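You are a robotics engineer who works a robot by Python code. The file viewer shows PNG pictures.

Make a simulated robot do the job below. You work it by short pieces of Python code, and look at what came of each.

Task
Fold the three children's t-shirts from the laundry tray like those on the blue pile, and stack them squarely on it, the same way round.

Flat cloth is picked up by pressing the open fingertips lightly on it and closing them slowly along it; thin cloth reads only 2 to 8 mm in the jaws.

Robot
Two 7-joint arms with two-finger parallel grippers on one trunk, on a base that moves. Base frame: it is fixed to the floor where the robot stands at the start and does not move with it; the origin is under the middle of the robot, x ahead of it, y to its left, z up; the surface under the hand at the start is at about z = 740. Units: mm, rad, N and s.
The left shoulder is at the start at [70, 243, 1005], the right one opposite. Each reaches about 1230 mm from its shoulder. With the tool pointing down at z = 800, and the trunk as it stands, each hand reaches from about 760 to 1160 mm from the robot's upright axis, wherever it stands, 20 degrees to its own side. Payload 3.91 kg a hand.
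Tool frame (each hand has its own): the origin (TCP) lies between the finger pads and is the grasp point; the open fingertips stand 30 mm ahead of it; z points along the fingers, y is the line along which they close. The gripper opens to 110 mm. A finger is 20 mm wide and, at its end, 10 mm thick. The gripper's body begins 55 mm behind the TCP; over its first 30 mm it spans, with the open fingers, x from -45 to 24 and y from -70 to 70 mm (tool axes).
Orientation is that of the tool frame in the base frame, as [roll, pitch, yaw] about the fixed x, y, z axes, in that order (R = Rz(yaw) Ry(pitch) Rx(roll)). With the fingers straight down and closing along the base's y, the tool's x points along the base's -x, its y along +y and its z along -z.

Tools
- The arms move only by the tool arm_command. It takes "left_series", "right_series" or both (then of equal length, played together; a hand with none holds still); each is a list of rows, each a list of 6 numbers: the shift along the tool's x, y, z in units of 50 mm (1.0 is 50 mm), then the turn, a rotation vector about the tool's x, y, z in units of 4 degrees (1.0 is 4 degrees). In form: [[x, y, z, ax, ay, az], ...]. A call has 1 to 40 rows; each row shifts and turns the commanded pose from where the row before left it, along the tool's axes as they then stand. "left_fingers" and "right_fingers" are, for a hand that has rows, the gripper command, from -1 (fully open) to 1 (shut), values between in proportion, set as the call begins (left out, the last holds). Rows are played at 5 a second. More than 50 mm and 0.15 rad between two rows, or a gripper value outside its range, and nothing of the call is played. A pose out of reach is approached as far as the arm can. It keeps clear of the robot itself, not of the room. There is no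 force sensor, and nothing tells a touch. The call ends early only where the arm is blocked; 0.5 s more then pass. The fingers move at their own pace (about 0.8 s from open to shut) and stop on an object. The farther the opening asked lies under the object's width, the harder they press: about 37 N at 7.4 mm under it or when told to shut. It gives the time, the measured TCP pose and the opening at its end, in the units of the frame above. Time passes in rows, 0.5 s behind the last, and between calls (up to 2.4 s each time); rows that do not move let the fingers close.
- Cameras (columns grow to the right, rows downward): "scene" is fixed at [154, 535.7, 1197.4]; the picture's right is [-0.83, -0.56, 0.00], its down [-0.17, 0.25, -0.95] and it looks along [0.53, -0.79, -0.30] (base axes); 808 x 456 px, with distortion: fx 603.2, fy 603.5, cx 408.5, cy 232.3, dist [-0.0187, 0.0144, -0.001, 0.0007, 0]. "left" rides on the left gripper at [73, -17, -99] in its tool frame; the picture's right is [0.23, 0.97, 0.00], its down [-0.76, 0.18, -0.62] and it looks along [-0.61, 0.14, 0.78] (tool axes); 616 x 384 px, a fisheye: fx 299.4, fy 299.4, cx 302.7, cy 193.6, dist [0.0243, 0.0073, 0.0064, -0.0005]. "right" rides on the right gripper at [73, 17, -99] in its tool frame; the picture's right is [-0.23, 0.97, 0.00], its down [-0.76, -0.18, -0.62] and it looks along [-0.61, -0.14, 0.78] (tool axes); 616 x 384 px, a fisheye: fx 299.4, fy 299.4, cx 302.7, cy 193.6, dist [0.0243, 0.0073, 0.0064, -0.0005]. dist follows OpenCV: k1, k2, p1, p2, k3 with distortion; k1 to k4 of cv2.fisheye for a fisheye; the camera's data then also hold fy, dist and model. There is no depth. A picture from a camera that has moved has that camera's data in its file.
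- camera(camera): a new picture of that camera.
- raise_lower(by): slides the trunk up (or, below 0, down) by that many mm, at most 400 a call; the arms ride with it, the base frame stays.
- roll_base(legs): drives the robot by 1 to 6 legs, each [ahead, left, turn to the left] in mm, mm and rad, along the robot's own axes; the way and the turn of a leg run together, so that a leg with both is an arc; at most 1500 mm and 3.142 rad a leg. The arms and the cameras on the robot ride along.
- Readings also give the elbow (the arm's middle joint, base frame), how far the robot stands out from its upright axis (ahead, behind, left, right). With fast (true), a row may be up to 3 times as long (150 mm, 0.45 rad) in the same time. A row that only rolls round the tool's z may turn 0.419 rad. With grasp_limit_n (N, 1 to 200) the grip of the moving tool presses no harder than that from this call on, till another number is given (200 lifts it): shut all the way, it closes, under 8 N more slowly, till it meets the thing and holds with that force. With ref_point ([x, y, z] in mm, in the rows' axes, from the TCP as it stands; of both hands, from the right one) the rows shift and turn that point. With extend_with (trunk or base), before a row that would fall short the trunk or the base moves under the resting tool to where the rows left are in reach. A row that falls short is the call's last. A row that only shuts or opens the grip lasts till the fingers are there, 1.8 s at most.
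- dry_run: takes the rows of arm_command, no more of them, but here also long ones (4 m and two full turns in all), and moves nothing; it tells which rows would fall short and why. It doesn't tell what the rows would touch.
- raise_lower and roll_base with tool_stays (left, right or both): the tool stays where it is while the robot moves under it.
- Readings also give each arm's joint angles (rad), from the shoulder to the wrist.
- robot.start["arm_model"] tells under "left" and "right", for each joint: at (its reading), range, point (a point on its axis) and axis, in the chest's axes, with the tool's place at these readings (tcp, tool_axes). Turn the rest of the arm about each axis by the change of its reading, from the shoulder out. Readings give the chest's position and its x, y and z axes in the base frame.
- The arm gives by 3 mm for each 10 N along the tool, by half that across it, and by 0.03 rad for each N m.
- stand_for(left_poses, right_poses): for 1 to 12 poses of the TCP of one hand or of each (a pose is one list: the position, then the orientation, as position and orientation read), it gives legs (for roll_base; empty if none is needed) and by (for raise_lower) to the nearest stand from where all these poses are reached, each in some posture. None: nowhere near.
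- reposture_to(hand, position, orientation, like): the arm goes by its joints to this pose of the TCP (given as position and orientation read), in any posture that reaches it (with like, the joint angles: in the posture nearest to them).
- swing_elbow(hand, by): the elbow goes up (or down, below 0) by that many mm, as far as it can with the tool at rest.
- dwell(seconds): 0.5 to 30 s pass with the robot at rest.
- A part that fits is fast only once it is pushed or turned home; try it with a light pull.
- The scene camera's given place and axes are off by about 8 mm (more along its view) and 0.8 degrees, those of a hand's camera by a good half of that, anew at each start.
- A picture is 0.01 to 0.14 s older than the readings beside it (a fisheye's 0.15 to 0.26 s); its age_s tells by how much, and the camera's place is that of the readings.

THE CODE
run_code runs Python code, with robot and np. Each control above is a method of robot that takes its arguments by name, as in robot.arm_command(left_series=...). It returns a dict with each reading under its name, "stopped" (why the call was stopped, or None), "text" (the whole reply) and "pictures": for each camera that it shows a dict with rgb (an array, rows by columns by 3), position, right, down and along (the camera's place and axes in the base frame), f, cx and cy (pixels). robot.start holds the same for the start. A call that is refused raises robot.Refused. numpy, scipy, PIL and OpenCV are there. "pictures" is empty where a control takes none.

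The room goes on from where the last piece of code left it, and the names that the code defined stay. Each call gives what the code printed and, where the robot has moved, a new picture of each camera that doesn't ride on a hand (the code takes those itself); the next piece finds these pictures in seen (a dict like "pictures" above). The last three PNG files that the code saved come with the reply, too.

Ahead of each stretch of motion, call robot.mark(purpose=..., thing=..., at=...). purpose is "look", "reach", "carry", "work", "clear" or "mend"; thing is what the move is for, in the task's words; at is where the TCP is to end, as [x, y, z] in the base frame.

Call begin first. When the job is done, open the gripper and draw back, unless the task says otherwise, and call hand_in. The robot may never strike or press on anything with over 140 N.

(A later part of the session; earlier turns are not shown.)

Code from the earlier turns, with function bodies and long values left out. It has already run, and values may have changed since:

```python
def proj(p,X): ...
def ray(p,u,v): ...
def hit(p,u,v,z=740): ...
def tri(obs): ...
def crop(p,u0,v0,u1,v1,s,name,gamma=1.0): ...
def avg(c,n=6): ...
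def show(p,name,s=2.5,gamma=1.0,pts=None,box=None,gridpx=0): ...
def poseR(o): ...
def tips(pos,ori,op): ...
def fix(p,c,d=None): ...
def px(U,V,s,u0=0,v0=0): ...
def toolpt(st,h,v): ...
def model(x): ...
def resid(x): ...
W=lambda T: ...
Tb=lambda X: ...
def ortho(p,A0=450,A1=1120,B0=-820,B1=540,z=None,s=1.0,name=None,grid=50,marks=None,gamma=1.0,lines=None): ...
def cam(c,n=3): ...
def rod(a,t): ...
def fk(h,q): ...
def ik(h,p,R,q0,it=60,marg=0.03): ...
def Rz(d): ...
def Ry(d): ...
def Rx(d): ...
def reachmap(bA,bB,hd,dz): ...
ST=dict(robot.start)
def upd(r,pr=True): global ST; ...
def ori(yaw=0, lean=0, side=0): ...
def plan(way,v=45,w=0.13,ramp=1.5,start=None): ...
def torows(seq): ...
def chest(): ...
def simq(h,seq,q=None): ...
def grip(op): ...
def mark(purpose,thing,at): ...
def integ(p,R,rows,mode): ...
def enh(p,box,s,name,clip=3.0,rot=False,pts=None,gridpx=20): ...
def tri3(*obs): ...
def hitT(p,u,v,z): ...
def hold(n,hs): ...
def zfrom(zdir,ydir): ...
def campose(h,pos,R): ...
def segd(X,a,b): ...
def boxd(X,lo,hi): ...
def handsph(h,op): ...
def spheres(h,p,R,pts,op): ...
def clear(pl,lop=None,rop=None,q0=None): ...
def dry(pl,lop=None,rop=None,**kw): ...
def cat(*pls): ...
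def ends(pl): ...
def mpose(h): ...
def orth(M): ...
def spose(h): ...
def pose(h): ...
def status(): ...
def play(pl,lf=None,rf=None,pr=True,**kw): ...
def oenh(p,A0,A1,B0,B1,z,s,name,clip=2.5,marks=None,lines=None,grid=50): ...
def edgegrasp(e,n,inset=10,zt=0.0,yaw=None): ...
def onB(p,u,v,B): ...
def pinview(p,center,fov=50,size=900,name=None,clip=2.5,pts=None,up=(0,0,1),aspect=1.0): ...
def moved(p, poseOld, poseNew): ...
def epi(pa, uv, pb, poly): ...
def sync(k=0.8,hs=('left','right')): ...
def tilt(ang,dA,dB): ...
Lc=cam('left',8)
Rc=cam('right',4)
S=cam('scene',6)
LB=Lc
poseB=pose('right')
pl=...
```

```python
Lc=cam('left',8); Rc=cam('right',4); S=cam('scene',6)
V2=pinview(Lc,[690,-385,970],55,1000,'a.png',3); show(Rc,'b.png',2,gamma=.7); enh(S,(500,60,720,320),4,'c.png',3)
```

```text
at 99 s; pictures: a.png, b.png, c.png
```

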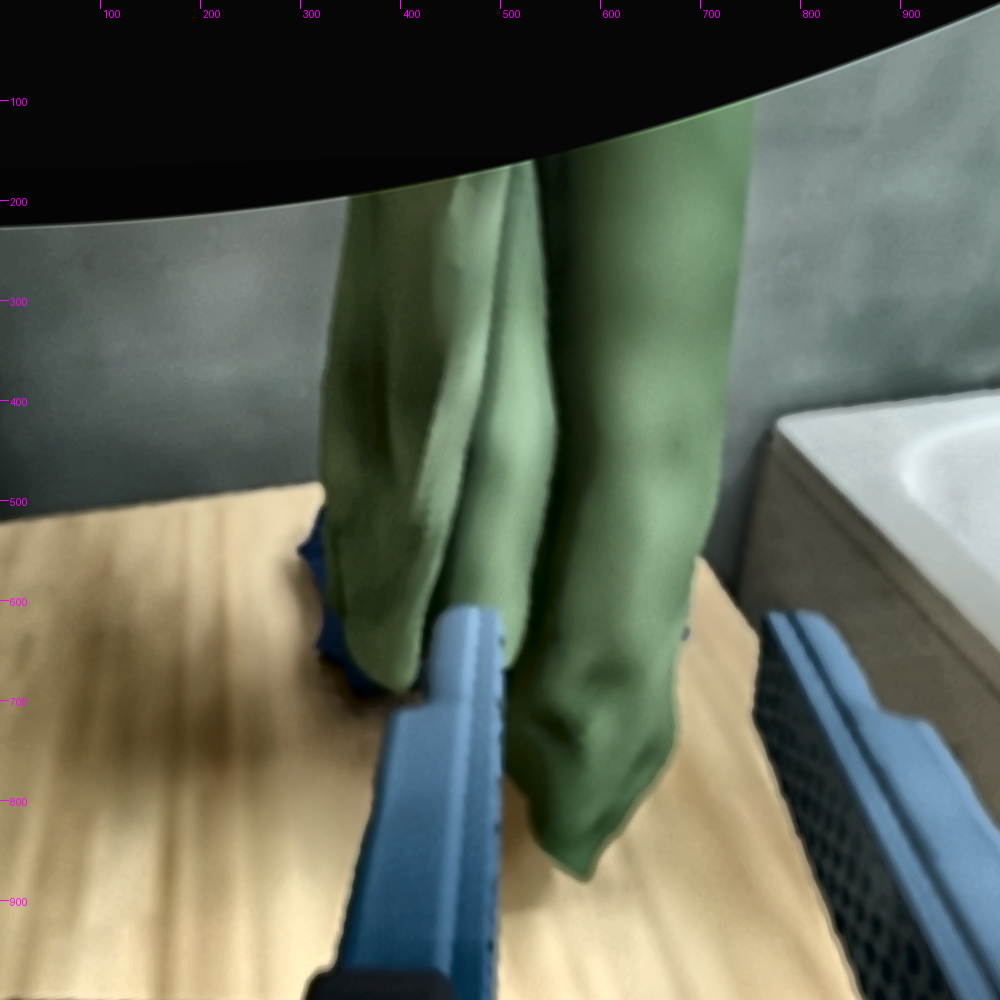

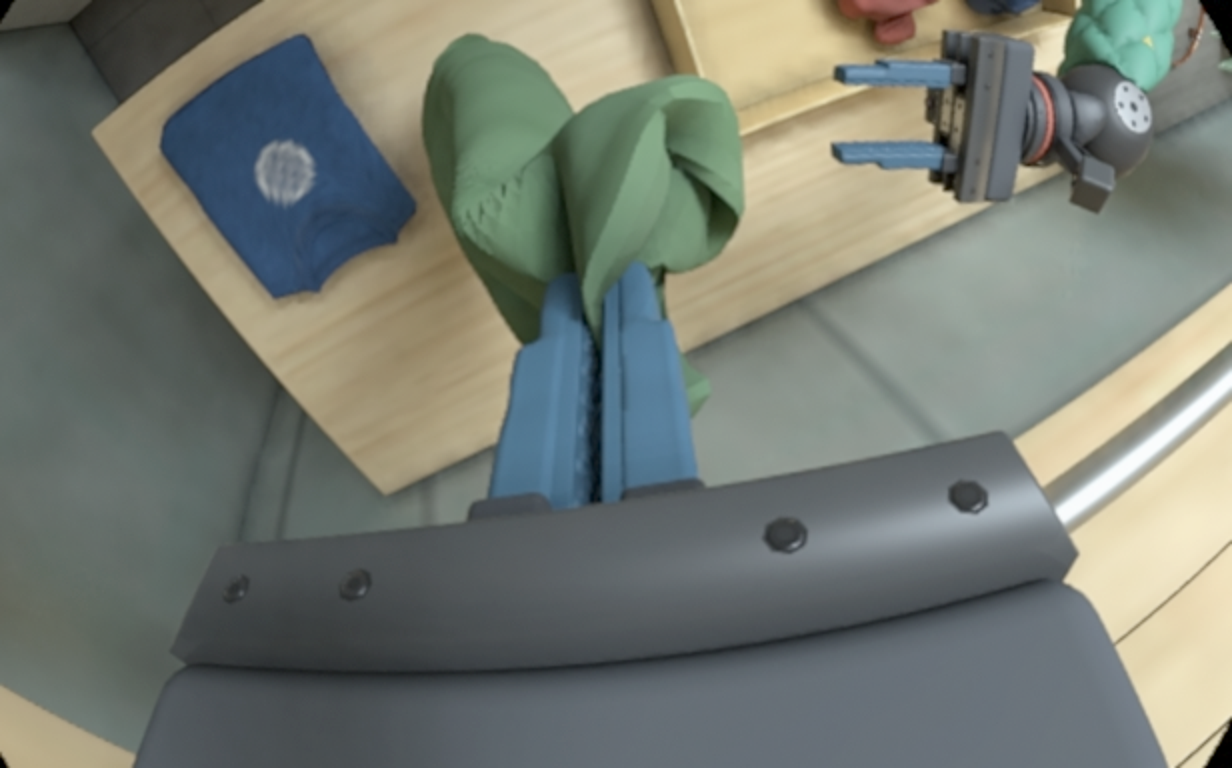

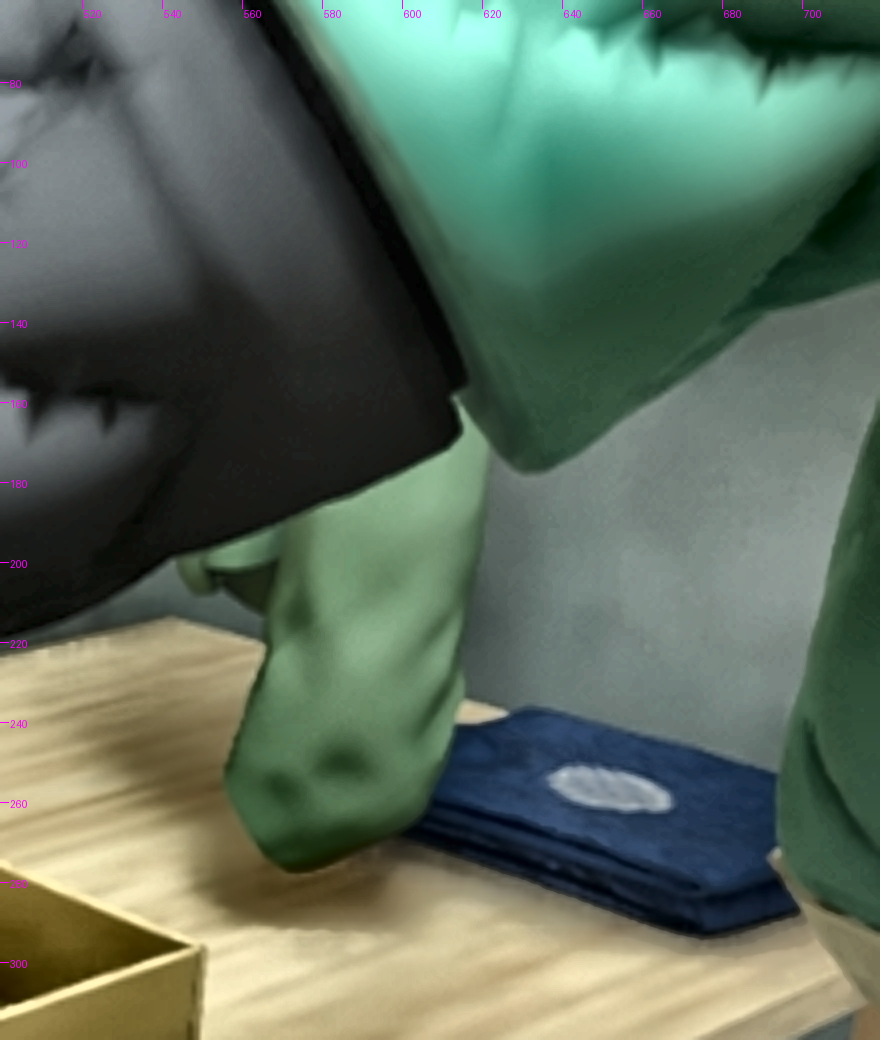

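```python
print('tip',tri3((V2,398,690),(S,549,207)),'lobe2',tri3((V2,500,668),(S,560,201)),tri3((V2,500,668),(S,566,213)))
pB=(poseB[0]+30*poseB[1][:,2],np.eye(3)); pN=(pose('right')[0]+30*pose('right')[1][:,2],Rz(62))
LBm=moved(LB,pB,pN)
Lc=cam('left',12)
tip=tri3((V2,398,690),(S,549,207))[0]
Va=pinview(LBm,tip+[0,0,60],32,1000,'a.png',5,pts=[tip]); Vb=pinview(Lc,tip+[0,0,60],36,1000,'b.png',5,pts=[tip])
enh(S,(535,180,585,225),16,'c.png',2,gridpx=5)
```

```text
tip (array([ 733.5, -369.8,  899.3]), array([1.1, 1.1])) lobe2 (array([ 696.4, -353.2,  920.4]), array([2.9, 2.9])) (array([ 692.6, -373.7,  896.5]), array([0.4, 0.4]))
at 99 s; pictures: a.png, b.png, c.png
```

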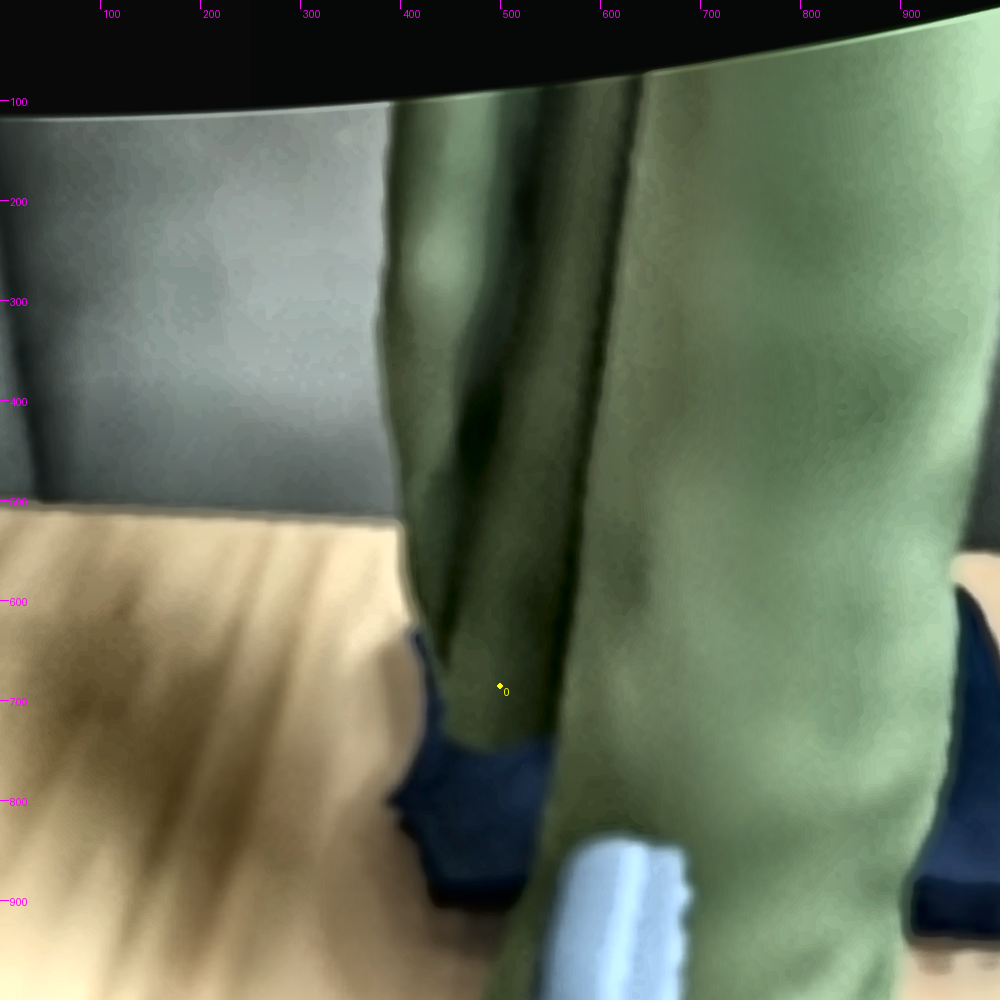

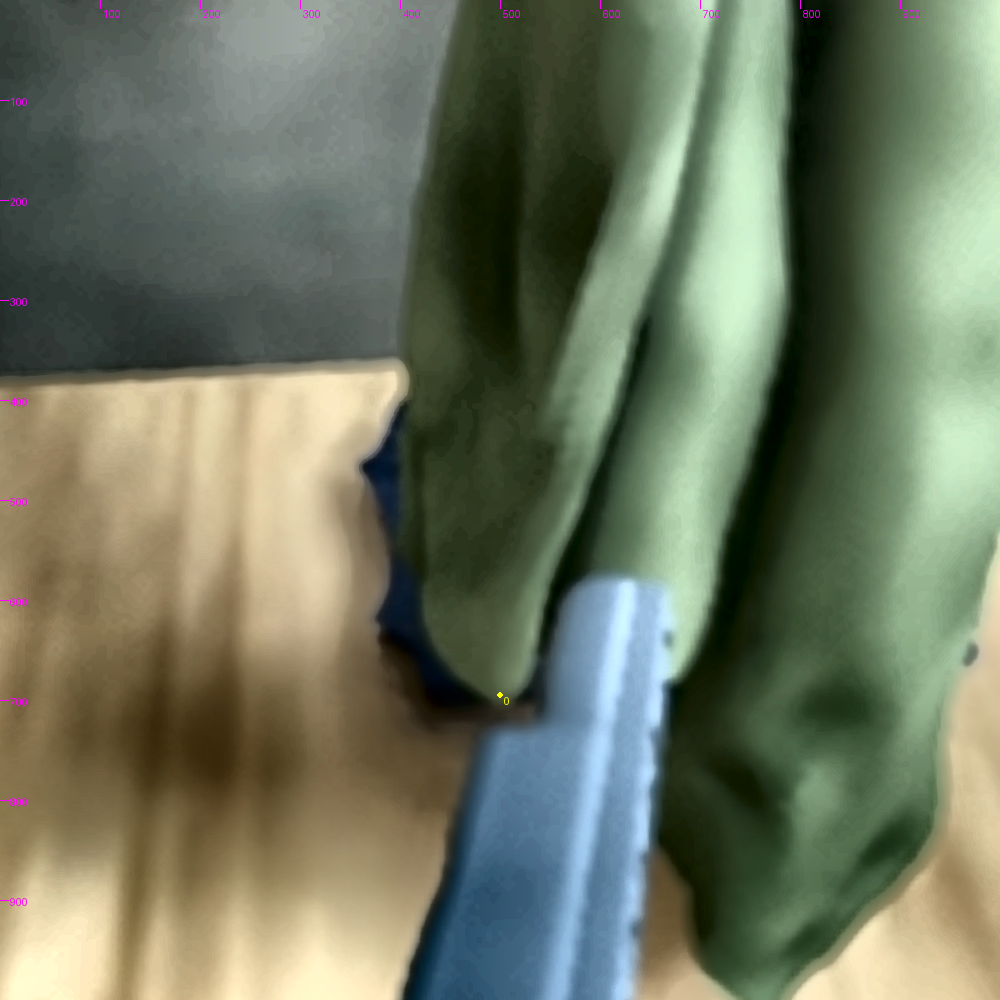

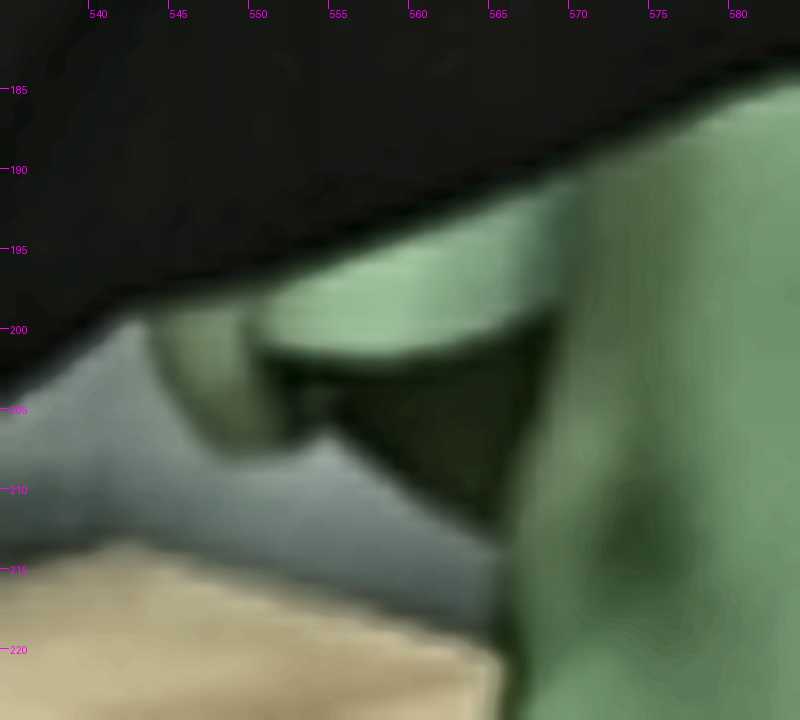

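```python
LC=Lc
pl=plan({'left':[([745,-235,1045],ori(72,-90))]},v=30,w=.12)
if dry(pl):
    mark('reach','other shoulder of the green t-shirt',[745,-235,1045])
    play(pl)
    Lc=cam('left',10); V3=pinview(Lc,[715,-375,1010],50,1100,'a.png',5,pts=[tip]); V3p=pinview(LC,[715,-375,990],45,1100,'b.png',5,pts=[tip])
```

```text
4 rows; ikerr {'left': 0.001, 'right': 0.001} {'l:rail': (101, 1), 'l:tray': (26, 4)}
  q {'left': [0.78, 0.39, -0.95, 1.79, -0.92, 0.97, -1.17]}
   every row is in reach
t 100.5 stopped None
  left [ 746.8 -233.1 1048.2] dev [1.8 1.9 3.2] [-0.  -0.   0.1] open 40.2 elbow [500. 325. 909.] q [ 0.78  0.4  -0.95  1.81 -0.93  0.97 -1.15]
  right [ 650.  -397.6 1280.2] dev [0.  2.4 0.2] [-0.3 -0.3 -0.1] open 3.3 elbow [ 436. -857. 1266.] q [ 1.52  1.25 -0.99  2.3  -1.18  1.71 -1.78]
at 100 s; pictures: scene, a.png, b.png
```

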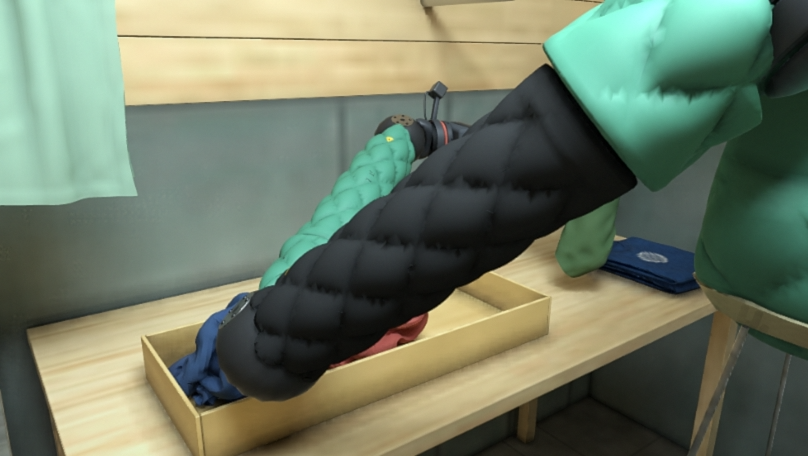

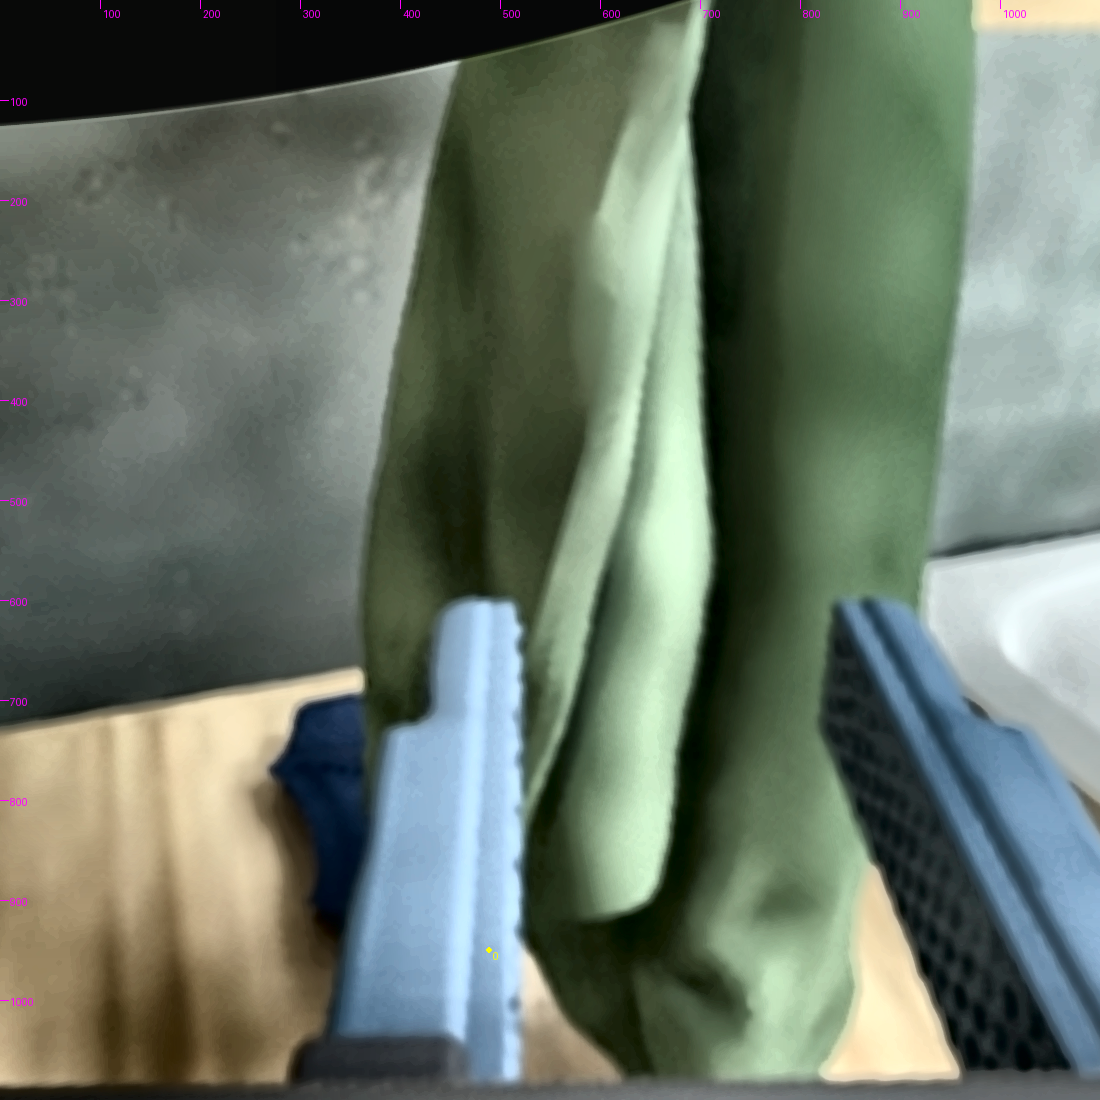

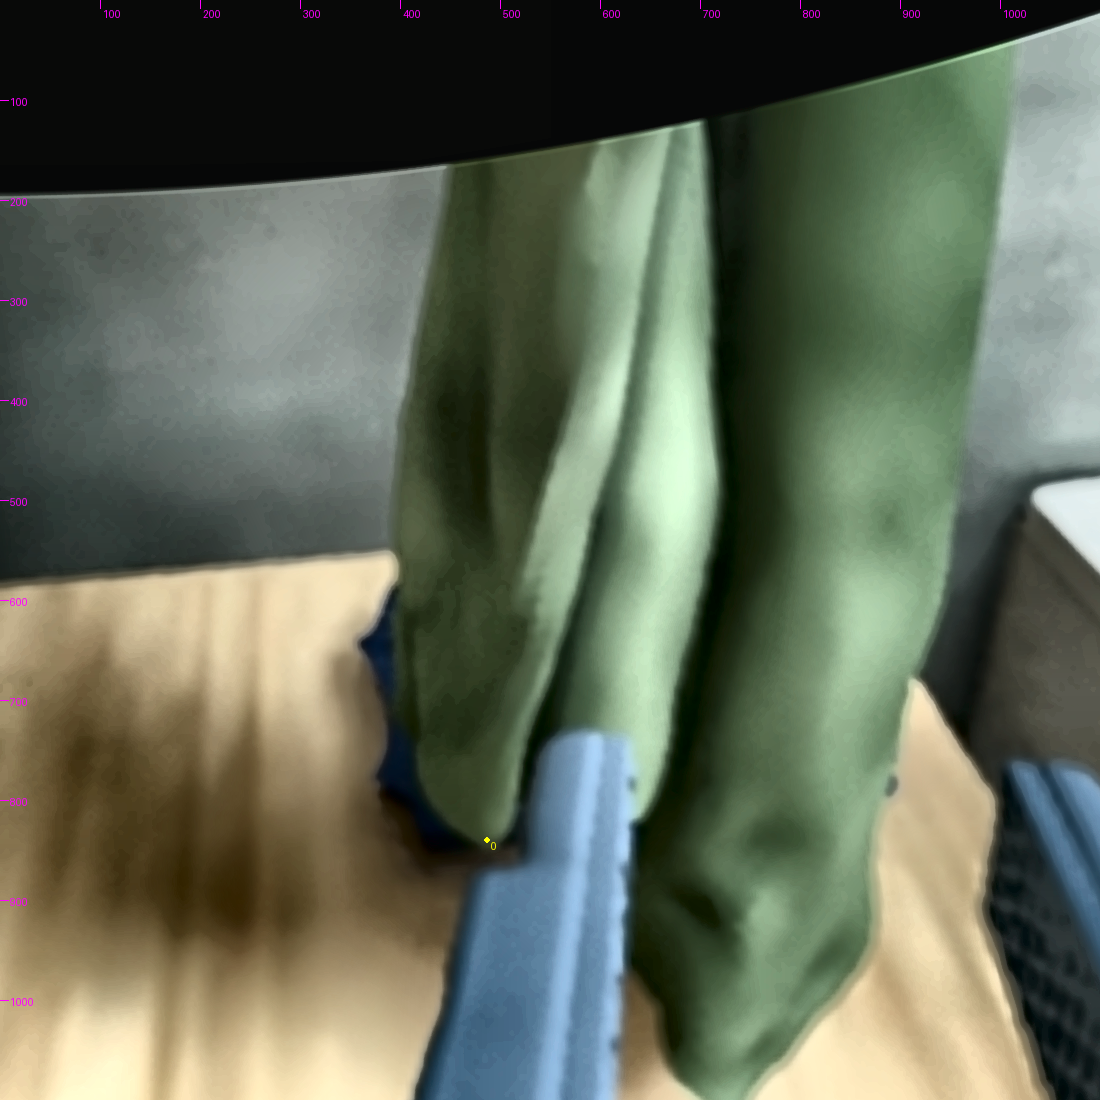

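```python
for uv in [(585,540),(600,540),(712,540)]: print(uv,onB(V3,*uv,-360).round())
Va=pinview(LBm,tip+[0,0,60],32,1000)
for uv in [(635,400),(600,570),(570,700)]: print(epi(V3,uv,Va,[(520,100),(490,300),(450,450),(435,640)]))
mark('reach','other shoulder of the green t-shirt',[712,-358,990])
r=upd(robot.swing_elbow(hand='left',by=150))
```

```text
(585, 540) [ 712. -360. 1019.]
(600, 540) [ 708. -360. 1018.]
(712, 540) [ 681. -360. 1014.]
(array([ 702.5, -357.3, 1050.2]), 0.2, array([502., 217.]))
(array([ 710.7, -354.1, 1014. ]), 0.1, array([475., 356.]))
(array([ 718.3, -350.6,  984.5]), 0.3, array([449., 458.]))
t 102.2 stopped None
  left [ 747.1 -233.  1048.1] dev [2.1 2.  3.1] [0.1 0.  0.1] open 40.2 elbow [ 561.  390. 1052.] q [ 1.14  0.53 -1.4   1.81 -0.41  0.73 -1.53]
  right [ 651.2 -398.1 1280.2] dev [1.2 1.9 0.2] [-0.2 -0.2 -0.1] open 3.3 elbow [ 434. -856. 1263.] q [ 1.52  1.25 -0.99  2.3  -1.18  1.71 -1.78]
at 102 s; pictures: scene
```

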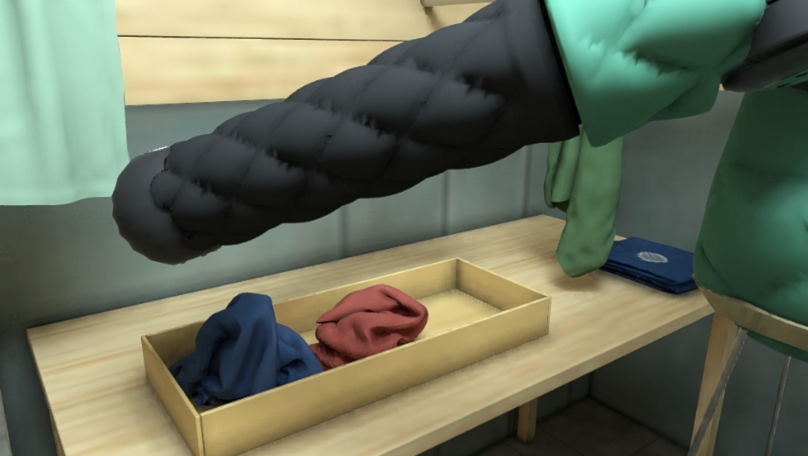

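```python
S=cam('scene',10); sync()
enh(S,(530,125,600,220),10,'a.png',3,gridpx=5)
for uv in [(600,570),(570,700),(530,810)]: print(epi(V3,uv,S,[(552,142),(548,160),(545,178),(544,195),(548,207)]))
for uv in [(712,550),(680,750),(660,890)]: print(epi(V3,uv,S,[(580,140),(574,170),(569,198)]))
```

```text
(array([ 716.2, -339.9, 1021.2]), 0.3, array([550., 149.]))
(array([ 721.9, -341.1,  991.4]), 0.1, array([547., 164.]))
(array([ 729.2, -346.5,  960.6]), 0.0, array([545., 179.]))
(array([ 677. , -368.2, 1007.4]), 0.3, array([576., 158.]))
(array([ 682.5, -367.9,  951.9]), 0.1, array([571., 186.]))
(array([ 687.3, -362.5,  922.9]), 8.1, array([569., 198.]))
at 103 s; pictures: a.png
```

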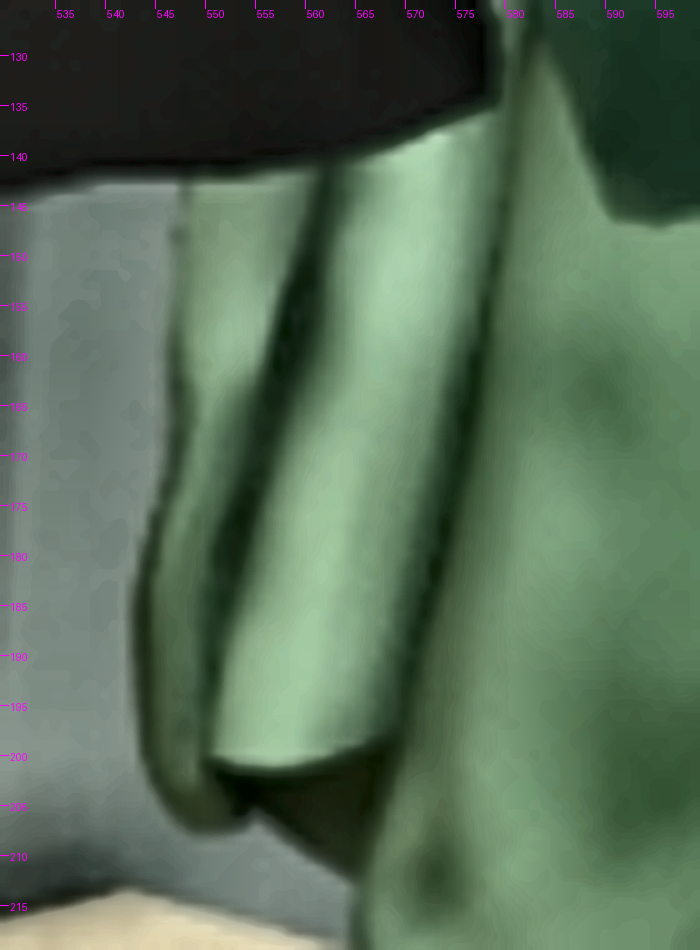

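```python
Rg=ori(84,-82); g=np.array([712,-343,992.])
pl=plan({'left':[(g-50*Rg[:,2],Rg),(g,Rg)]},v=[35,22])
if dry(pl,lop=62):
    mark('reach','other shoulder of the green t-shirt',g)
    play(pl,lf=62)
    L1=cam('left',2); show(L1,'a.png',2,gamma=.7); S=cam('scene',2); enh(S,(480,100,640,240),6,'b.png',2)
```

```text
7 rows; ikerr {'left': 0.001, 'right': 0.001} {'l:towel': (78, 6)}
  q {'left': [1.22, 0.4, -1.62, 1.86, -0.57, 0.29, -1.4]}
   every row is in reach
t 104.4 stopped None
  left [ 712.9 -344.4  991.7] dev [ 0.9 -1.4 -0.3] [-0.3 -0.1  0.1] open 61.9 elbow [ 609.  329. 1078.] q [ 1.23  0.4  -1.63  1.87 -0.56  0.27 -1.41]
  right [ 651.2 -398.2 1280.1] dev [0.9 0.7 0.3] [-0.2 -0.2 -0. ] open 3.3 elbow [ 435. -856. 1266.] q [ 1.52  1.25 -0.99  2.3  -1.18  1.71 -1.78]
at 106 s; pictures: scene, a.png, b.png
```

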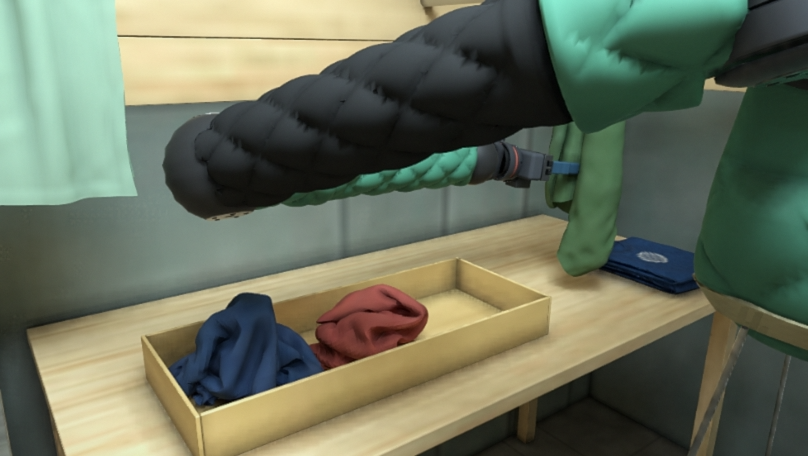

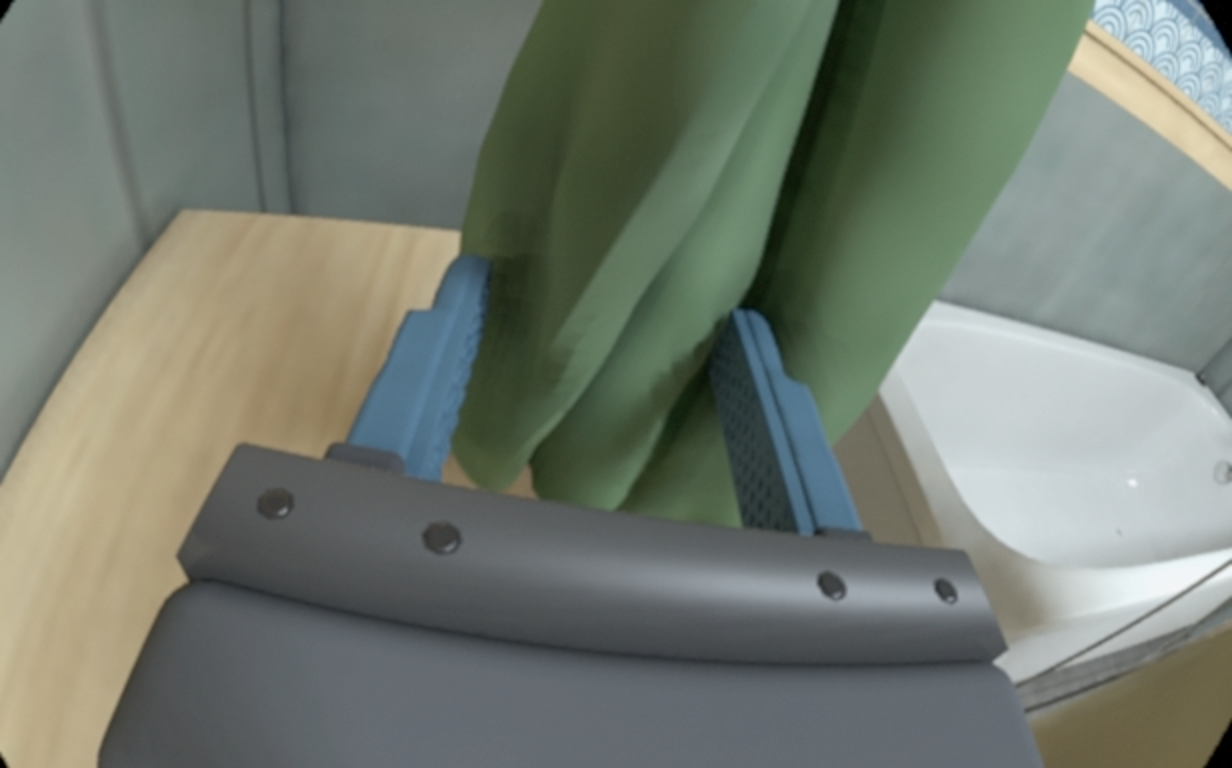

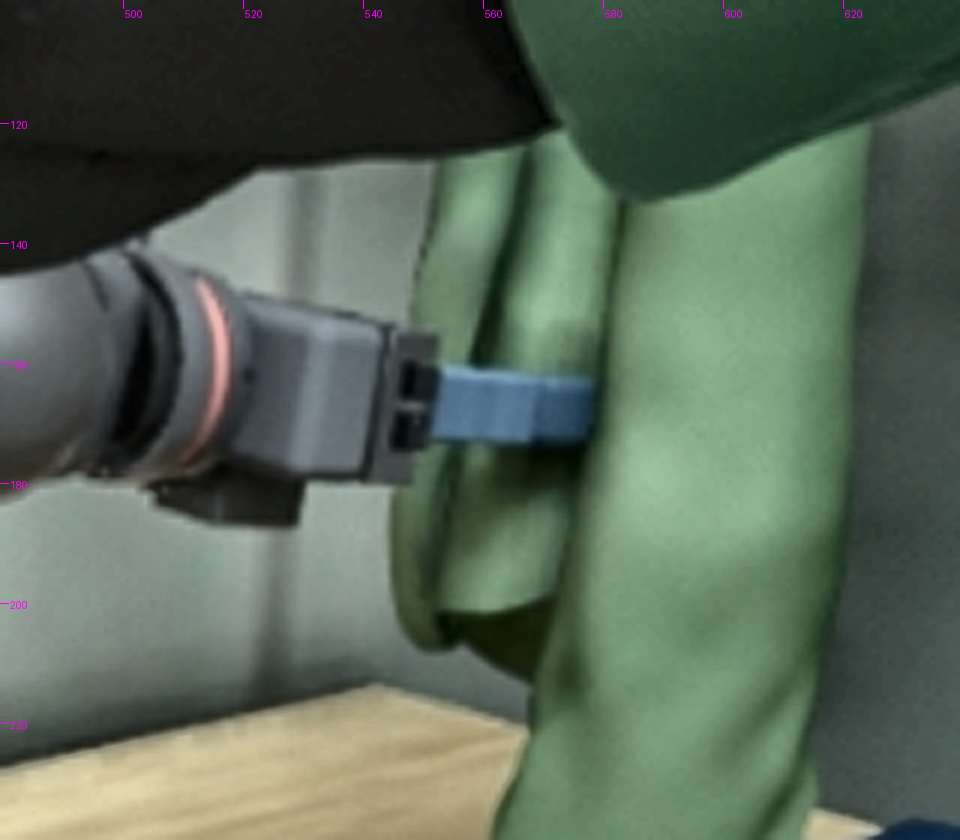

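```python
play(hold(1,['left']),lf=0)
c,C=chest()
def tryik(h,p,R,q0=None):
    q=np.array(ST[h+'_joint angles']) if q0 is None else q0
    pl=plan({h:[(np.array(p,float),R)]},w=.3,v=120)
    worst=0
    for p_,R_ in pl[h][1:]:
        q,e,pts=ik(h,C.T@(p_-c),C.T@R_,q,marg=0.0)
    return q.round(2),round(e,3),(C@pts[3]+c).round()
for p in ([620,-490,1220],[850,-490,950],[1030,-490,790]):
    for t in [(0,0,1),(20,0,1),(20,0,-1),(30,1,0),(30,-1,0),(45,1,1),(40,1,-1)]:
        q,e,el=tryik('right',p,tilt(*t)@ori(0)); print(p,t,'max yaw',round(np.degrees(q[6]+3.0)),q,e,el)
```

```text
t 110.8 stopped None
  left [ 713.4 -342.6  991.5] dev [ 1.4  0.4 -0.5] [-0.1 -0.3  0.1] open 4.7 elbow [ 610.  326. 1080.] q [ 1.23  0.4  -1.63  1.87 -0.56  0.27 -1.41]
  right [ 651.  -398.2 1280.1] dev [0.7 0.6 0.3] [-0.2 -0.2 -0. ] open 3.3 elbow [ 436. -857. 1264.] q [ 1.52  1.25 -0.99  2.3  -1.18  1.71 -1.78]
[620, -490, 1220] (0, 0, 1) max yaw 53 [ 1.45  1.4  -1.05  2.35 -1.3   1.86 -2.07] 0.0 [ 363. -891. 1256.]
[620, -490, 1220] (20, 0, 1) max yaw 45 [ 1.35  1.54 -1.01  2.32 -1.12  1.55 -2.21] 0.0 [ 294. -909. 1262.]
[620, -490, 1220] (20, 0, -1) max yaw 58 [ 2.04  1.3  -1.73  2.38 -1.41  2.01 -1.99] 0.0 [ 402. -871. 1330.]
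[620, -490, 1220] (30, 1, 0) max yaw 52 [ 1.41  1.54 -1.02  2.51 -1.69  1.56 -2.09] 0.051 [ 290. -910. 1265.]
[620, -490, 1220] (30, -1, 0) max yaw 56 [ 1.82  1.32 -1.57  2.17 -0.91  2.01 -2.03] 0.0 [ 405. -873. 1296.]
[620, -490, 1220] (45, 1, 1) max yaw 38 [ 1.31  1.81 -1.07  2.49 -1.35  0.89 -2.33] 0.0 [ 154. -916. 1295.]
[620, -490, 1220] (40, 1, -1) max yaw 58 [ 1.9   1.32 -1.58  2.51 -1.87  2.01 -1.99] 0.093 [ 402. -874. 1309.]
[850, -490, 950] (0, 0, 1) max yaw 38 [ 1.17  1.13 -1.29  1.87 -1.75  1.54 -2.33] 0.0 [ 480. -826. 1161.]
[850, -490, 950] (20, 0, 1) max yaw 29 [ 1.09  1.2  -1.22  1.83 -1.48  1.3  -2.49] 0.0 [ 445. -847. 1160.]
[850, -490, 950] (20, 0, -1) max yaw 44 [ 1.24  1.05 -1.39  1.88 -1.98  1.79 -2.24] 0.0 [ 519. -799. 1162.]
[850, -490, 950] (30, 1, 0) max yaw 50 [ 1.09  1.25 -1.3   2.08 -2.23  1.18 -2.12] 0.0 [ 422. -860. 1168.]
[850, -490, 950] (30, -1, 0) max yaw 34 [ 1.21  0.99 -1.33  1.61 -1.42  1.92 -2.4 ] 0.0 [ 538. -780. 1148.]
[850, -490, 950] (45, 1, 1) max yaw 32 [ 0.97  1.36 -1.23  2.   -1.72  0.61 -2.45] 0.0 [ 366. -885. 1181.]
[850, -490, 950] (40, 1, -1) max yaw 53 [ 1.2   1.11 -1.45  2.07 -2.49  1.66 -2.08] 0.0 [ 490. -818. 1157.]
[1030, -490, 790] (0, 0, 1) max yaw 22 [ 1.13  0.8  -1.35  1.24 -1.83  1.37 -2.62] 0.0 [ 590. -704. 1088.]
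[1030, -490, 790] (20, 0, 1) max yaw 11 [ 1.06  0.84 -1.25  1.19 -1.52  1.25 -2.81] 0.0 [ 569. -721. 1073.]
[1030, -490, 790] (20, 0, -1) max yaw 29 [ 1.18  0.74 -1.47  1.25 -2.08  1.54 -2.49] 0.0 [ 615. -675. 1096.]
[1030, -490, 790] (30, 1, 0) max yaw 40 [ 1.03  0.94 -1.35  1.51 -2.27  0.95 -2.31] 0.0 [ 533. -760. 1080.]
[1030, -490, 790] (30, -1, 0) max yaw 10 [ 1.2   0.58 -1.42  0.8  -1.6   1.81 -2.83] 0.001 [ 655. -602. 1088.]
[1030, -490, 790] (45, 1, 1) max yaw 7 [ 0.89  0.98 -1.19  1.41 -1.52  0.59 -2.88] 0.0 [ 495. -782. 1059.]
[1030, -490, 790] (40, 1, -1) max yaw 48 [ 1.12  0.83 -1.51  1.48 -2.58  1.35 -2.17] 0.0 [ 581. -714. 1086.]
at 111 s; pictures: scene
```

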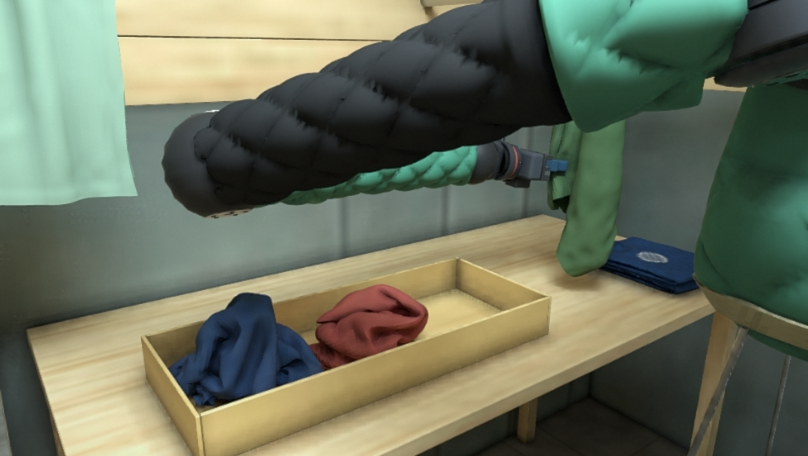

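```python
def tcp(tip,R,d=22): return np.array(tip,float)-d*R[:,2]
def tipof(h,d=22): p,R=pose(h); return p+d*R[:,2]
r0=tipof('right'); d0=tipof('left')-r0; print(d0,np.linalg.norm(d0))
r1=np.array([625,-482,1200.]); wl=[];wr=[]
for t in (.25,.5,.75,1):
    ang=np.radians(7+83*t); rad=262+8*t; dA=d0[0]*(1-t)
    d=np.array([dA,np.sqrt(rad**2-dA**2)*np.sin(ang),-np.sqrt(rad**2-dA**2)*np.cos(ang)])
    r=r0+(r1-r0)*t
    RL=ori(84+6*t,-82+60*min(1,t*1.25)); RR=tilt(15,.2*(1-t),1)@ori(-8+50*t)
    wl.append((tcp(r+d,RL),RL)); wr.append((tcp(r,RR),RR))
pl=plan({'left':wl,'right':wr},v=36,w=.12)
if dry(pl):
    mark('work','green t-shirt',wl[-1][0])
    play(pl)
```

```text
[  58.253   28.654 -269.647] 277.35219284653294
13 rows; ikerr {'left': 0.001, 'right': 0.001} {'l:rail': (52, 4), 'l:towel': (49, 3), 'r:rail': (103, 1)}
  q {'left': [2.61, 0.19, -2.32, 2.17, -0.36, 0.52, -0.72], 'right': [1.36, 1.49, -0.99, 2.32, -1.18, 1.64, -2.9]}
   every row is in reach
t 114.4 stopped None
  left [ 622.2 -205.9 1219. ] dev [-2.8 -2.2 -1.4] [-0.2 -0.  -0.1] open 4.6 elbow [ 465.  271. 1660.] q [ 2.49  0.3  -2.18  2.18 -0.68  0.61 -0.43]
  right [ 622.7 -488.8 1222.6] dev [-2.3 -1.1  1.3] [ 0.   0.  -0.2] open 3.3 elbow [ 311. -902. 1259.] q [ 1.36  1.5  -0.97  2.33 -1.17  1.64 -2.89]
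at 115 s; pictures: scene
```

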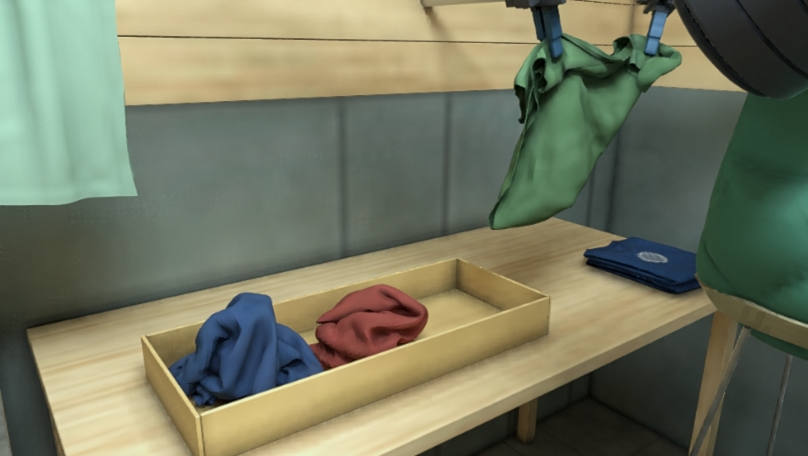

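```python
Lc=cam('left',3); Rc=cam('right',3); S=cam('scene',6)
show(Lc,'a.png',2,gamma=.7); show(Rc,'b.png',2,gamma=.7); enh(S,(460,40,740,340),3.5,'c.png',2)
```

```text
at 115 s; pictures: a.png, b.png, c.png
```

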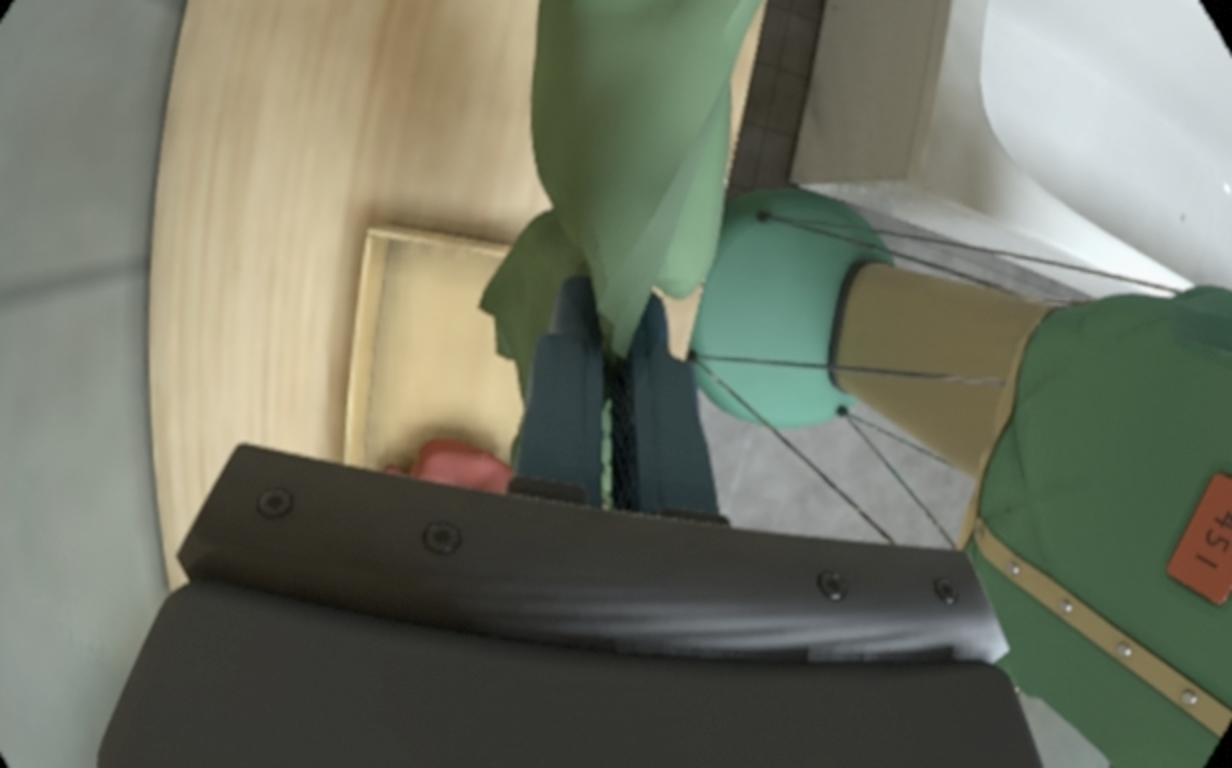

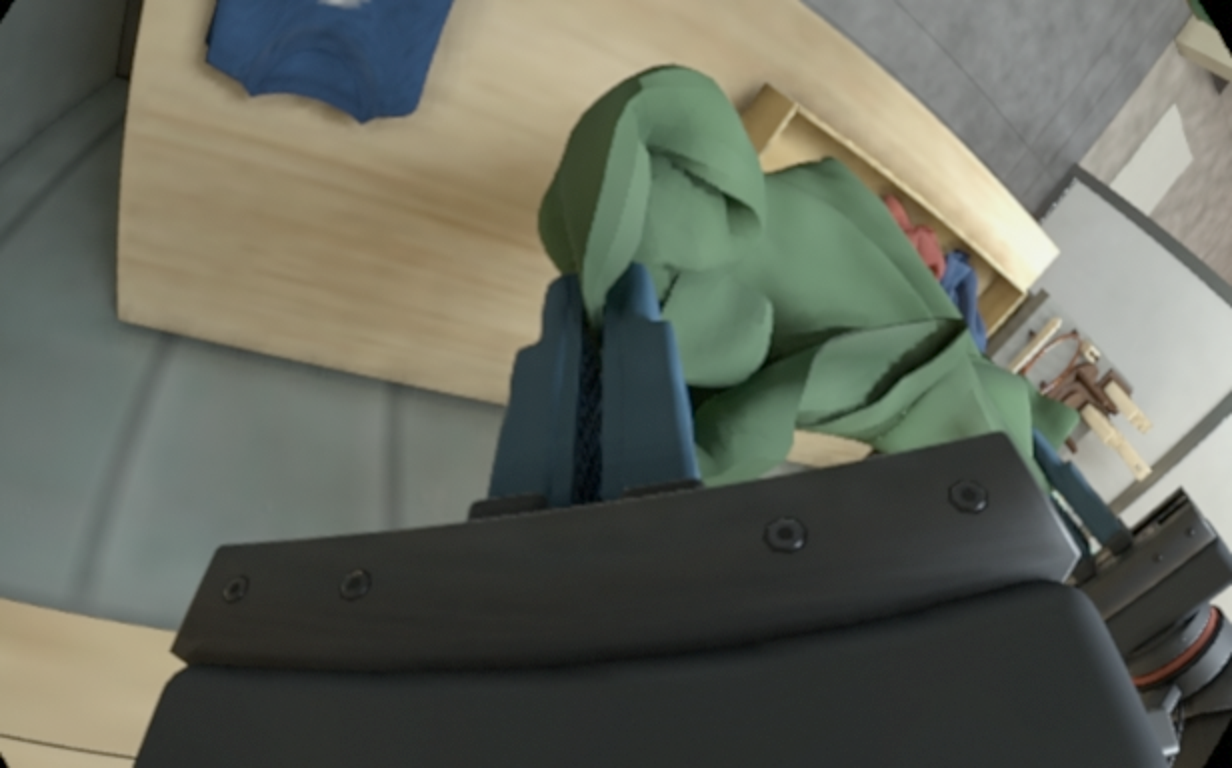

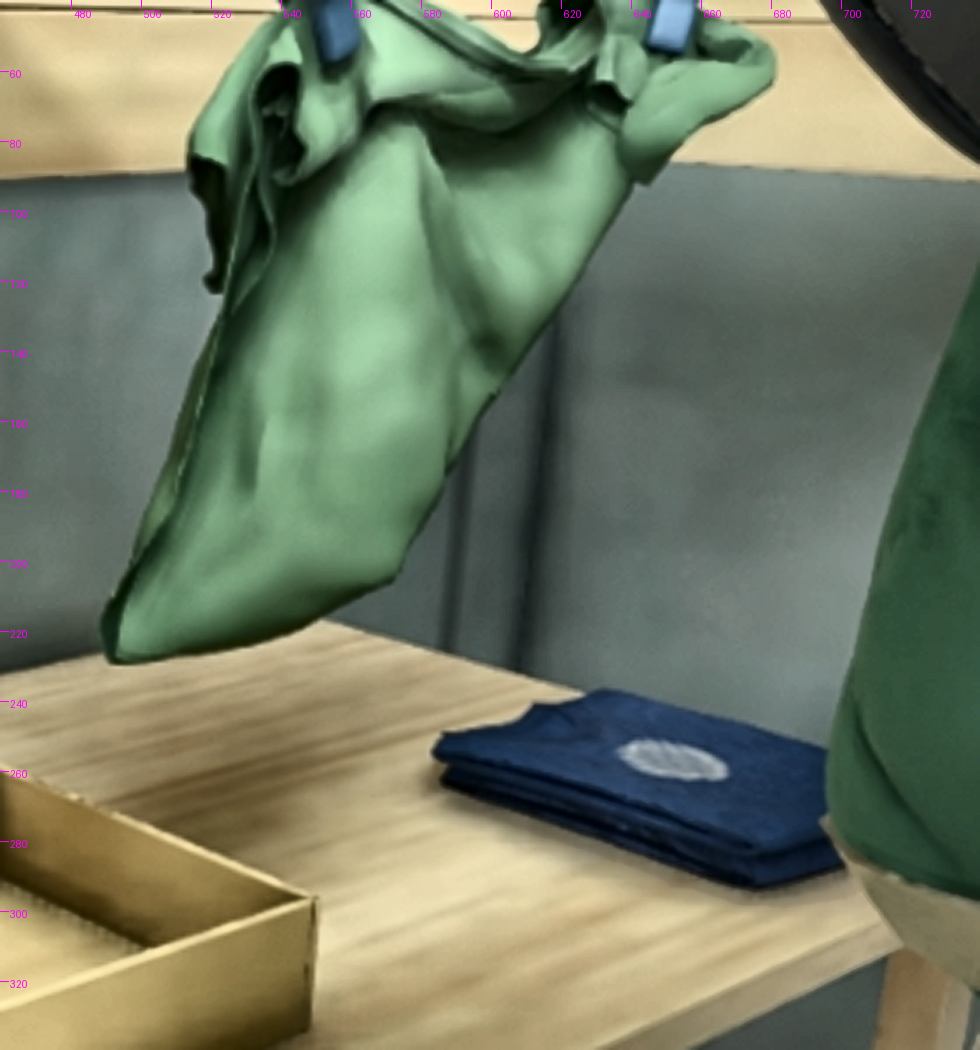

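```python
S=cam('scene',14); Rc=cam('right',8); Lc=cam('left',8)
enh(S,(500,15,700,135),8,'a.png',3); enh(Rc,(330,50,570,270),5,'b.png',3); enh(S,(480,100,620,240),7,'c.png',3)
print(tri3((S,494,227),(Rc,415,79)),tri3((S,494,227),(Lc,241,153)))
```

```text
(array([ 620.5, -156.7,  897.2]), array([42.8, 42.8])) (array([ 679.2, -161.2,  907.2]), array([2., 2.]))
at 115 s; pictures: a.png, b.png, c.png
```

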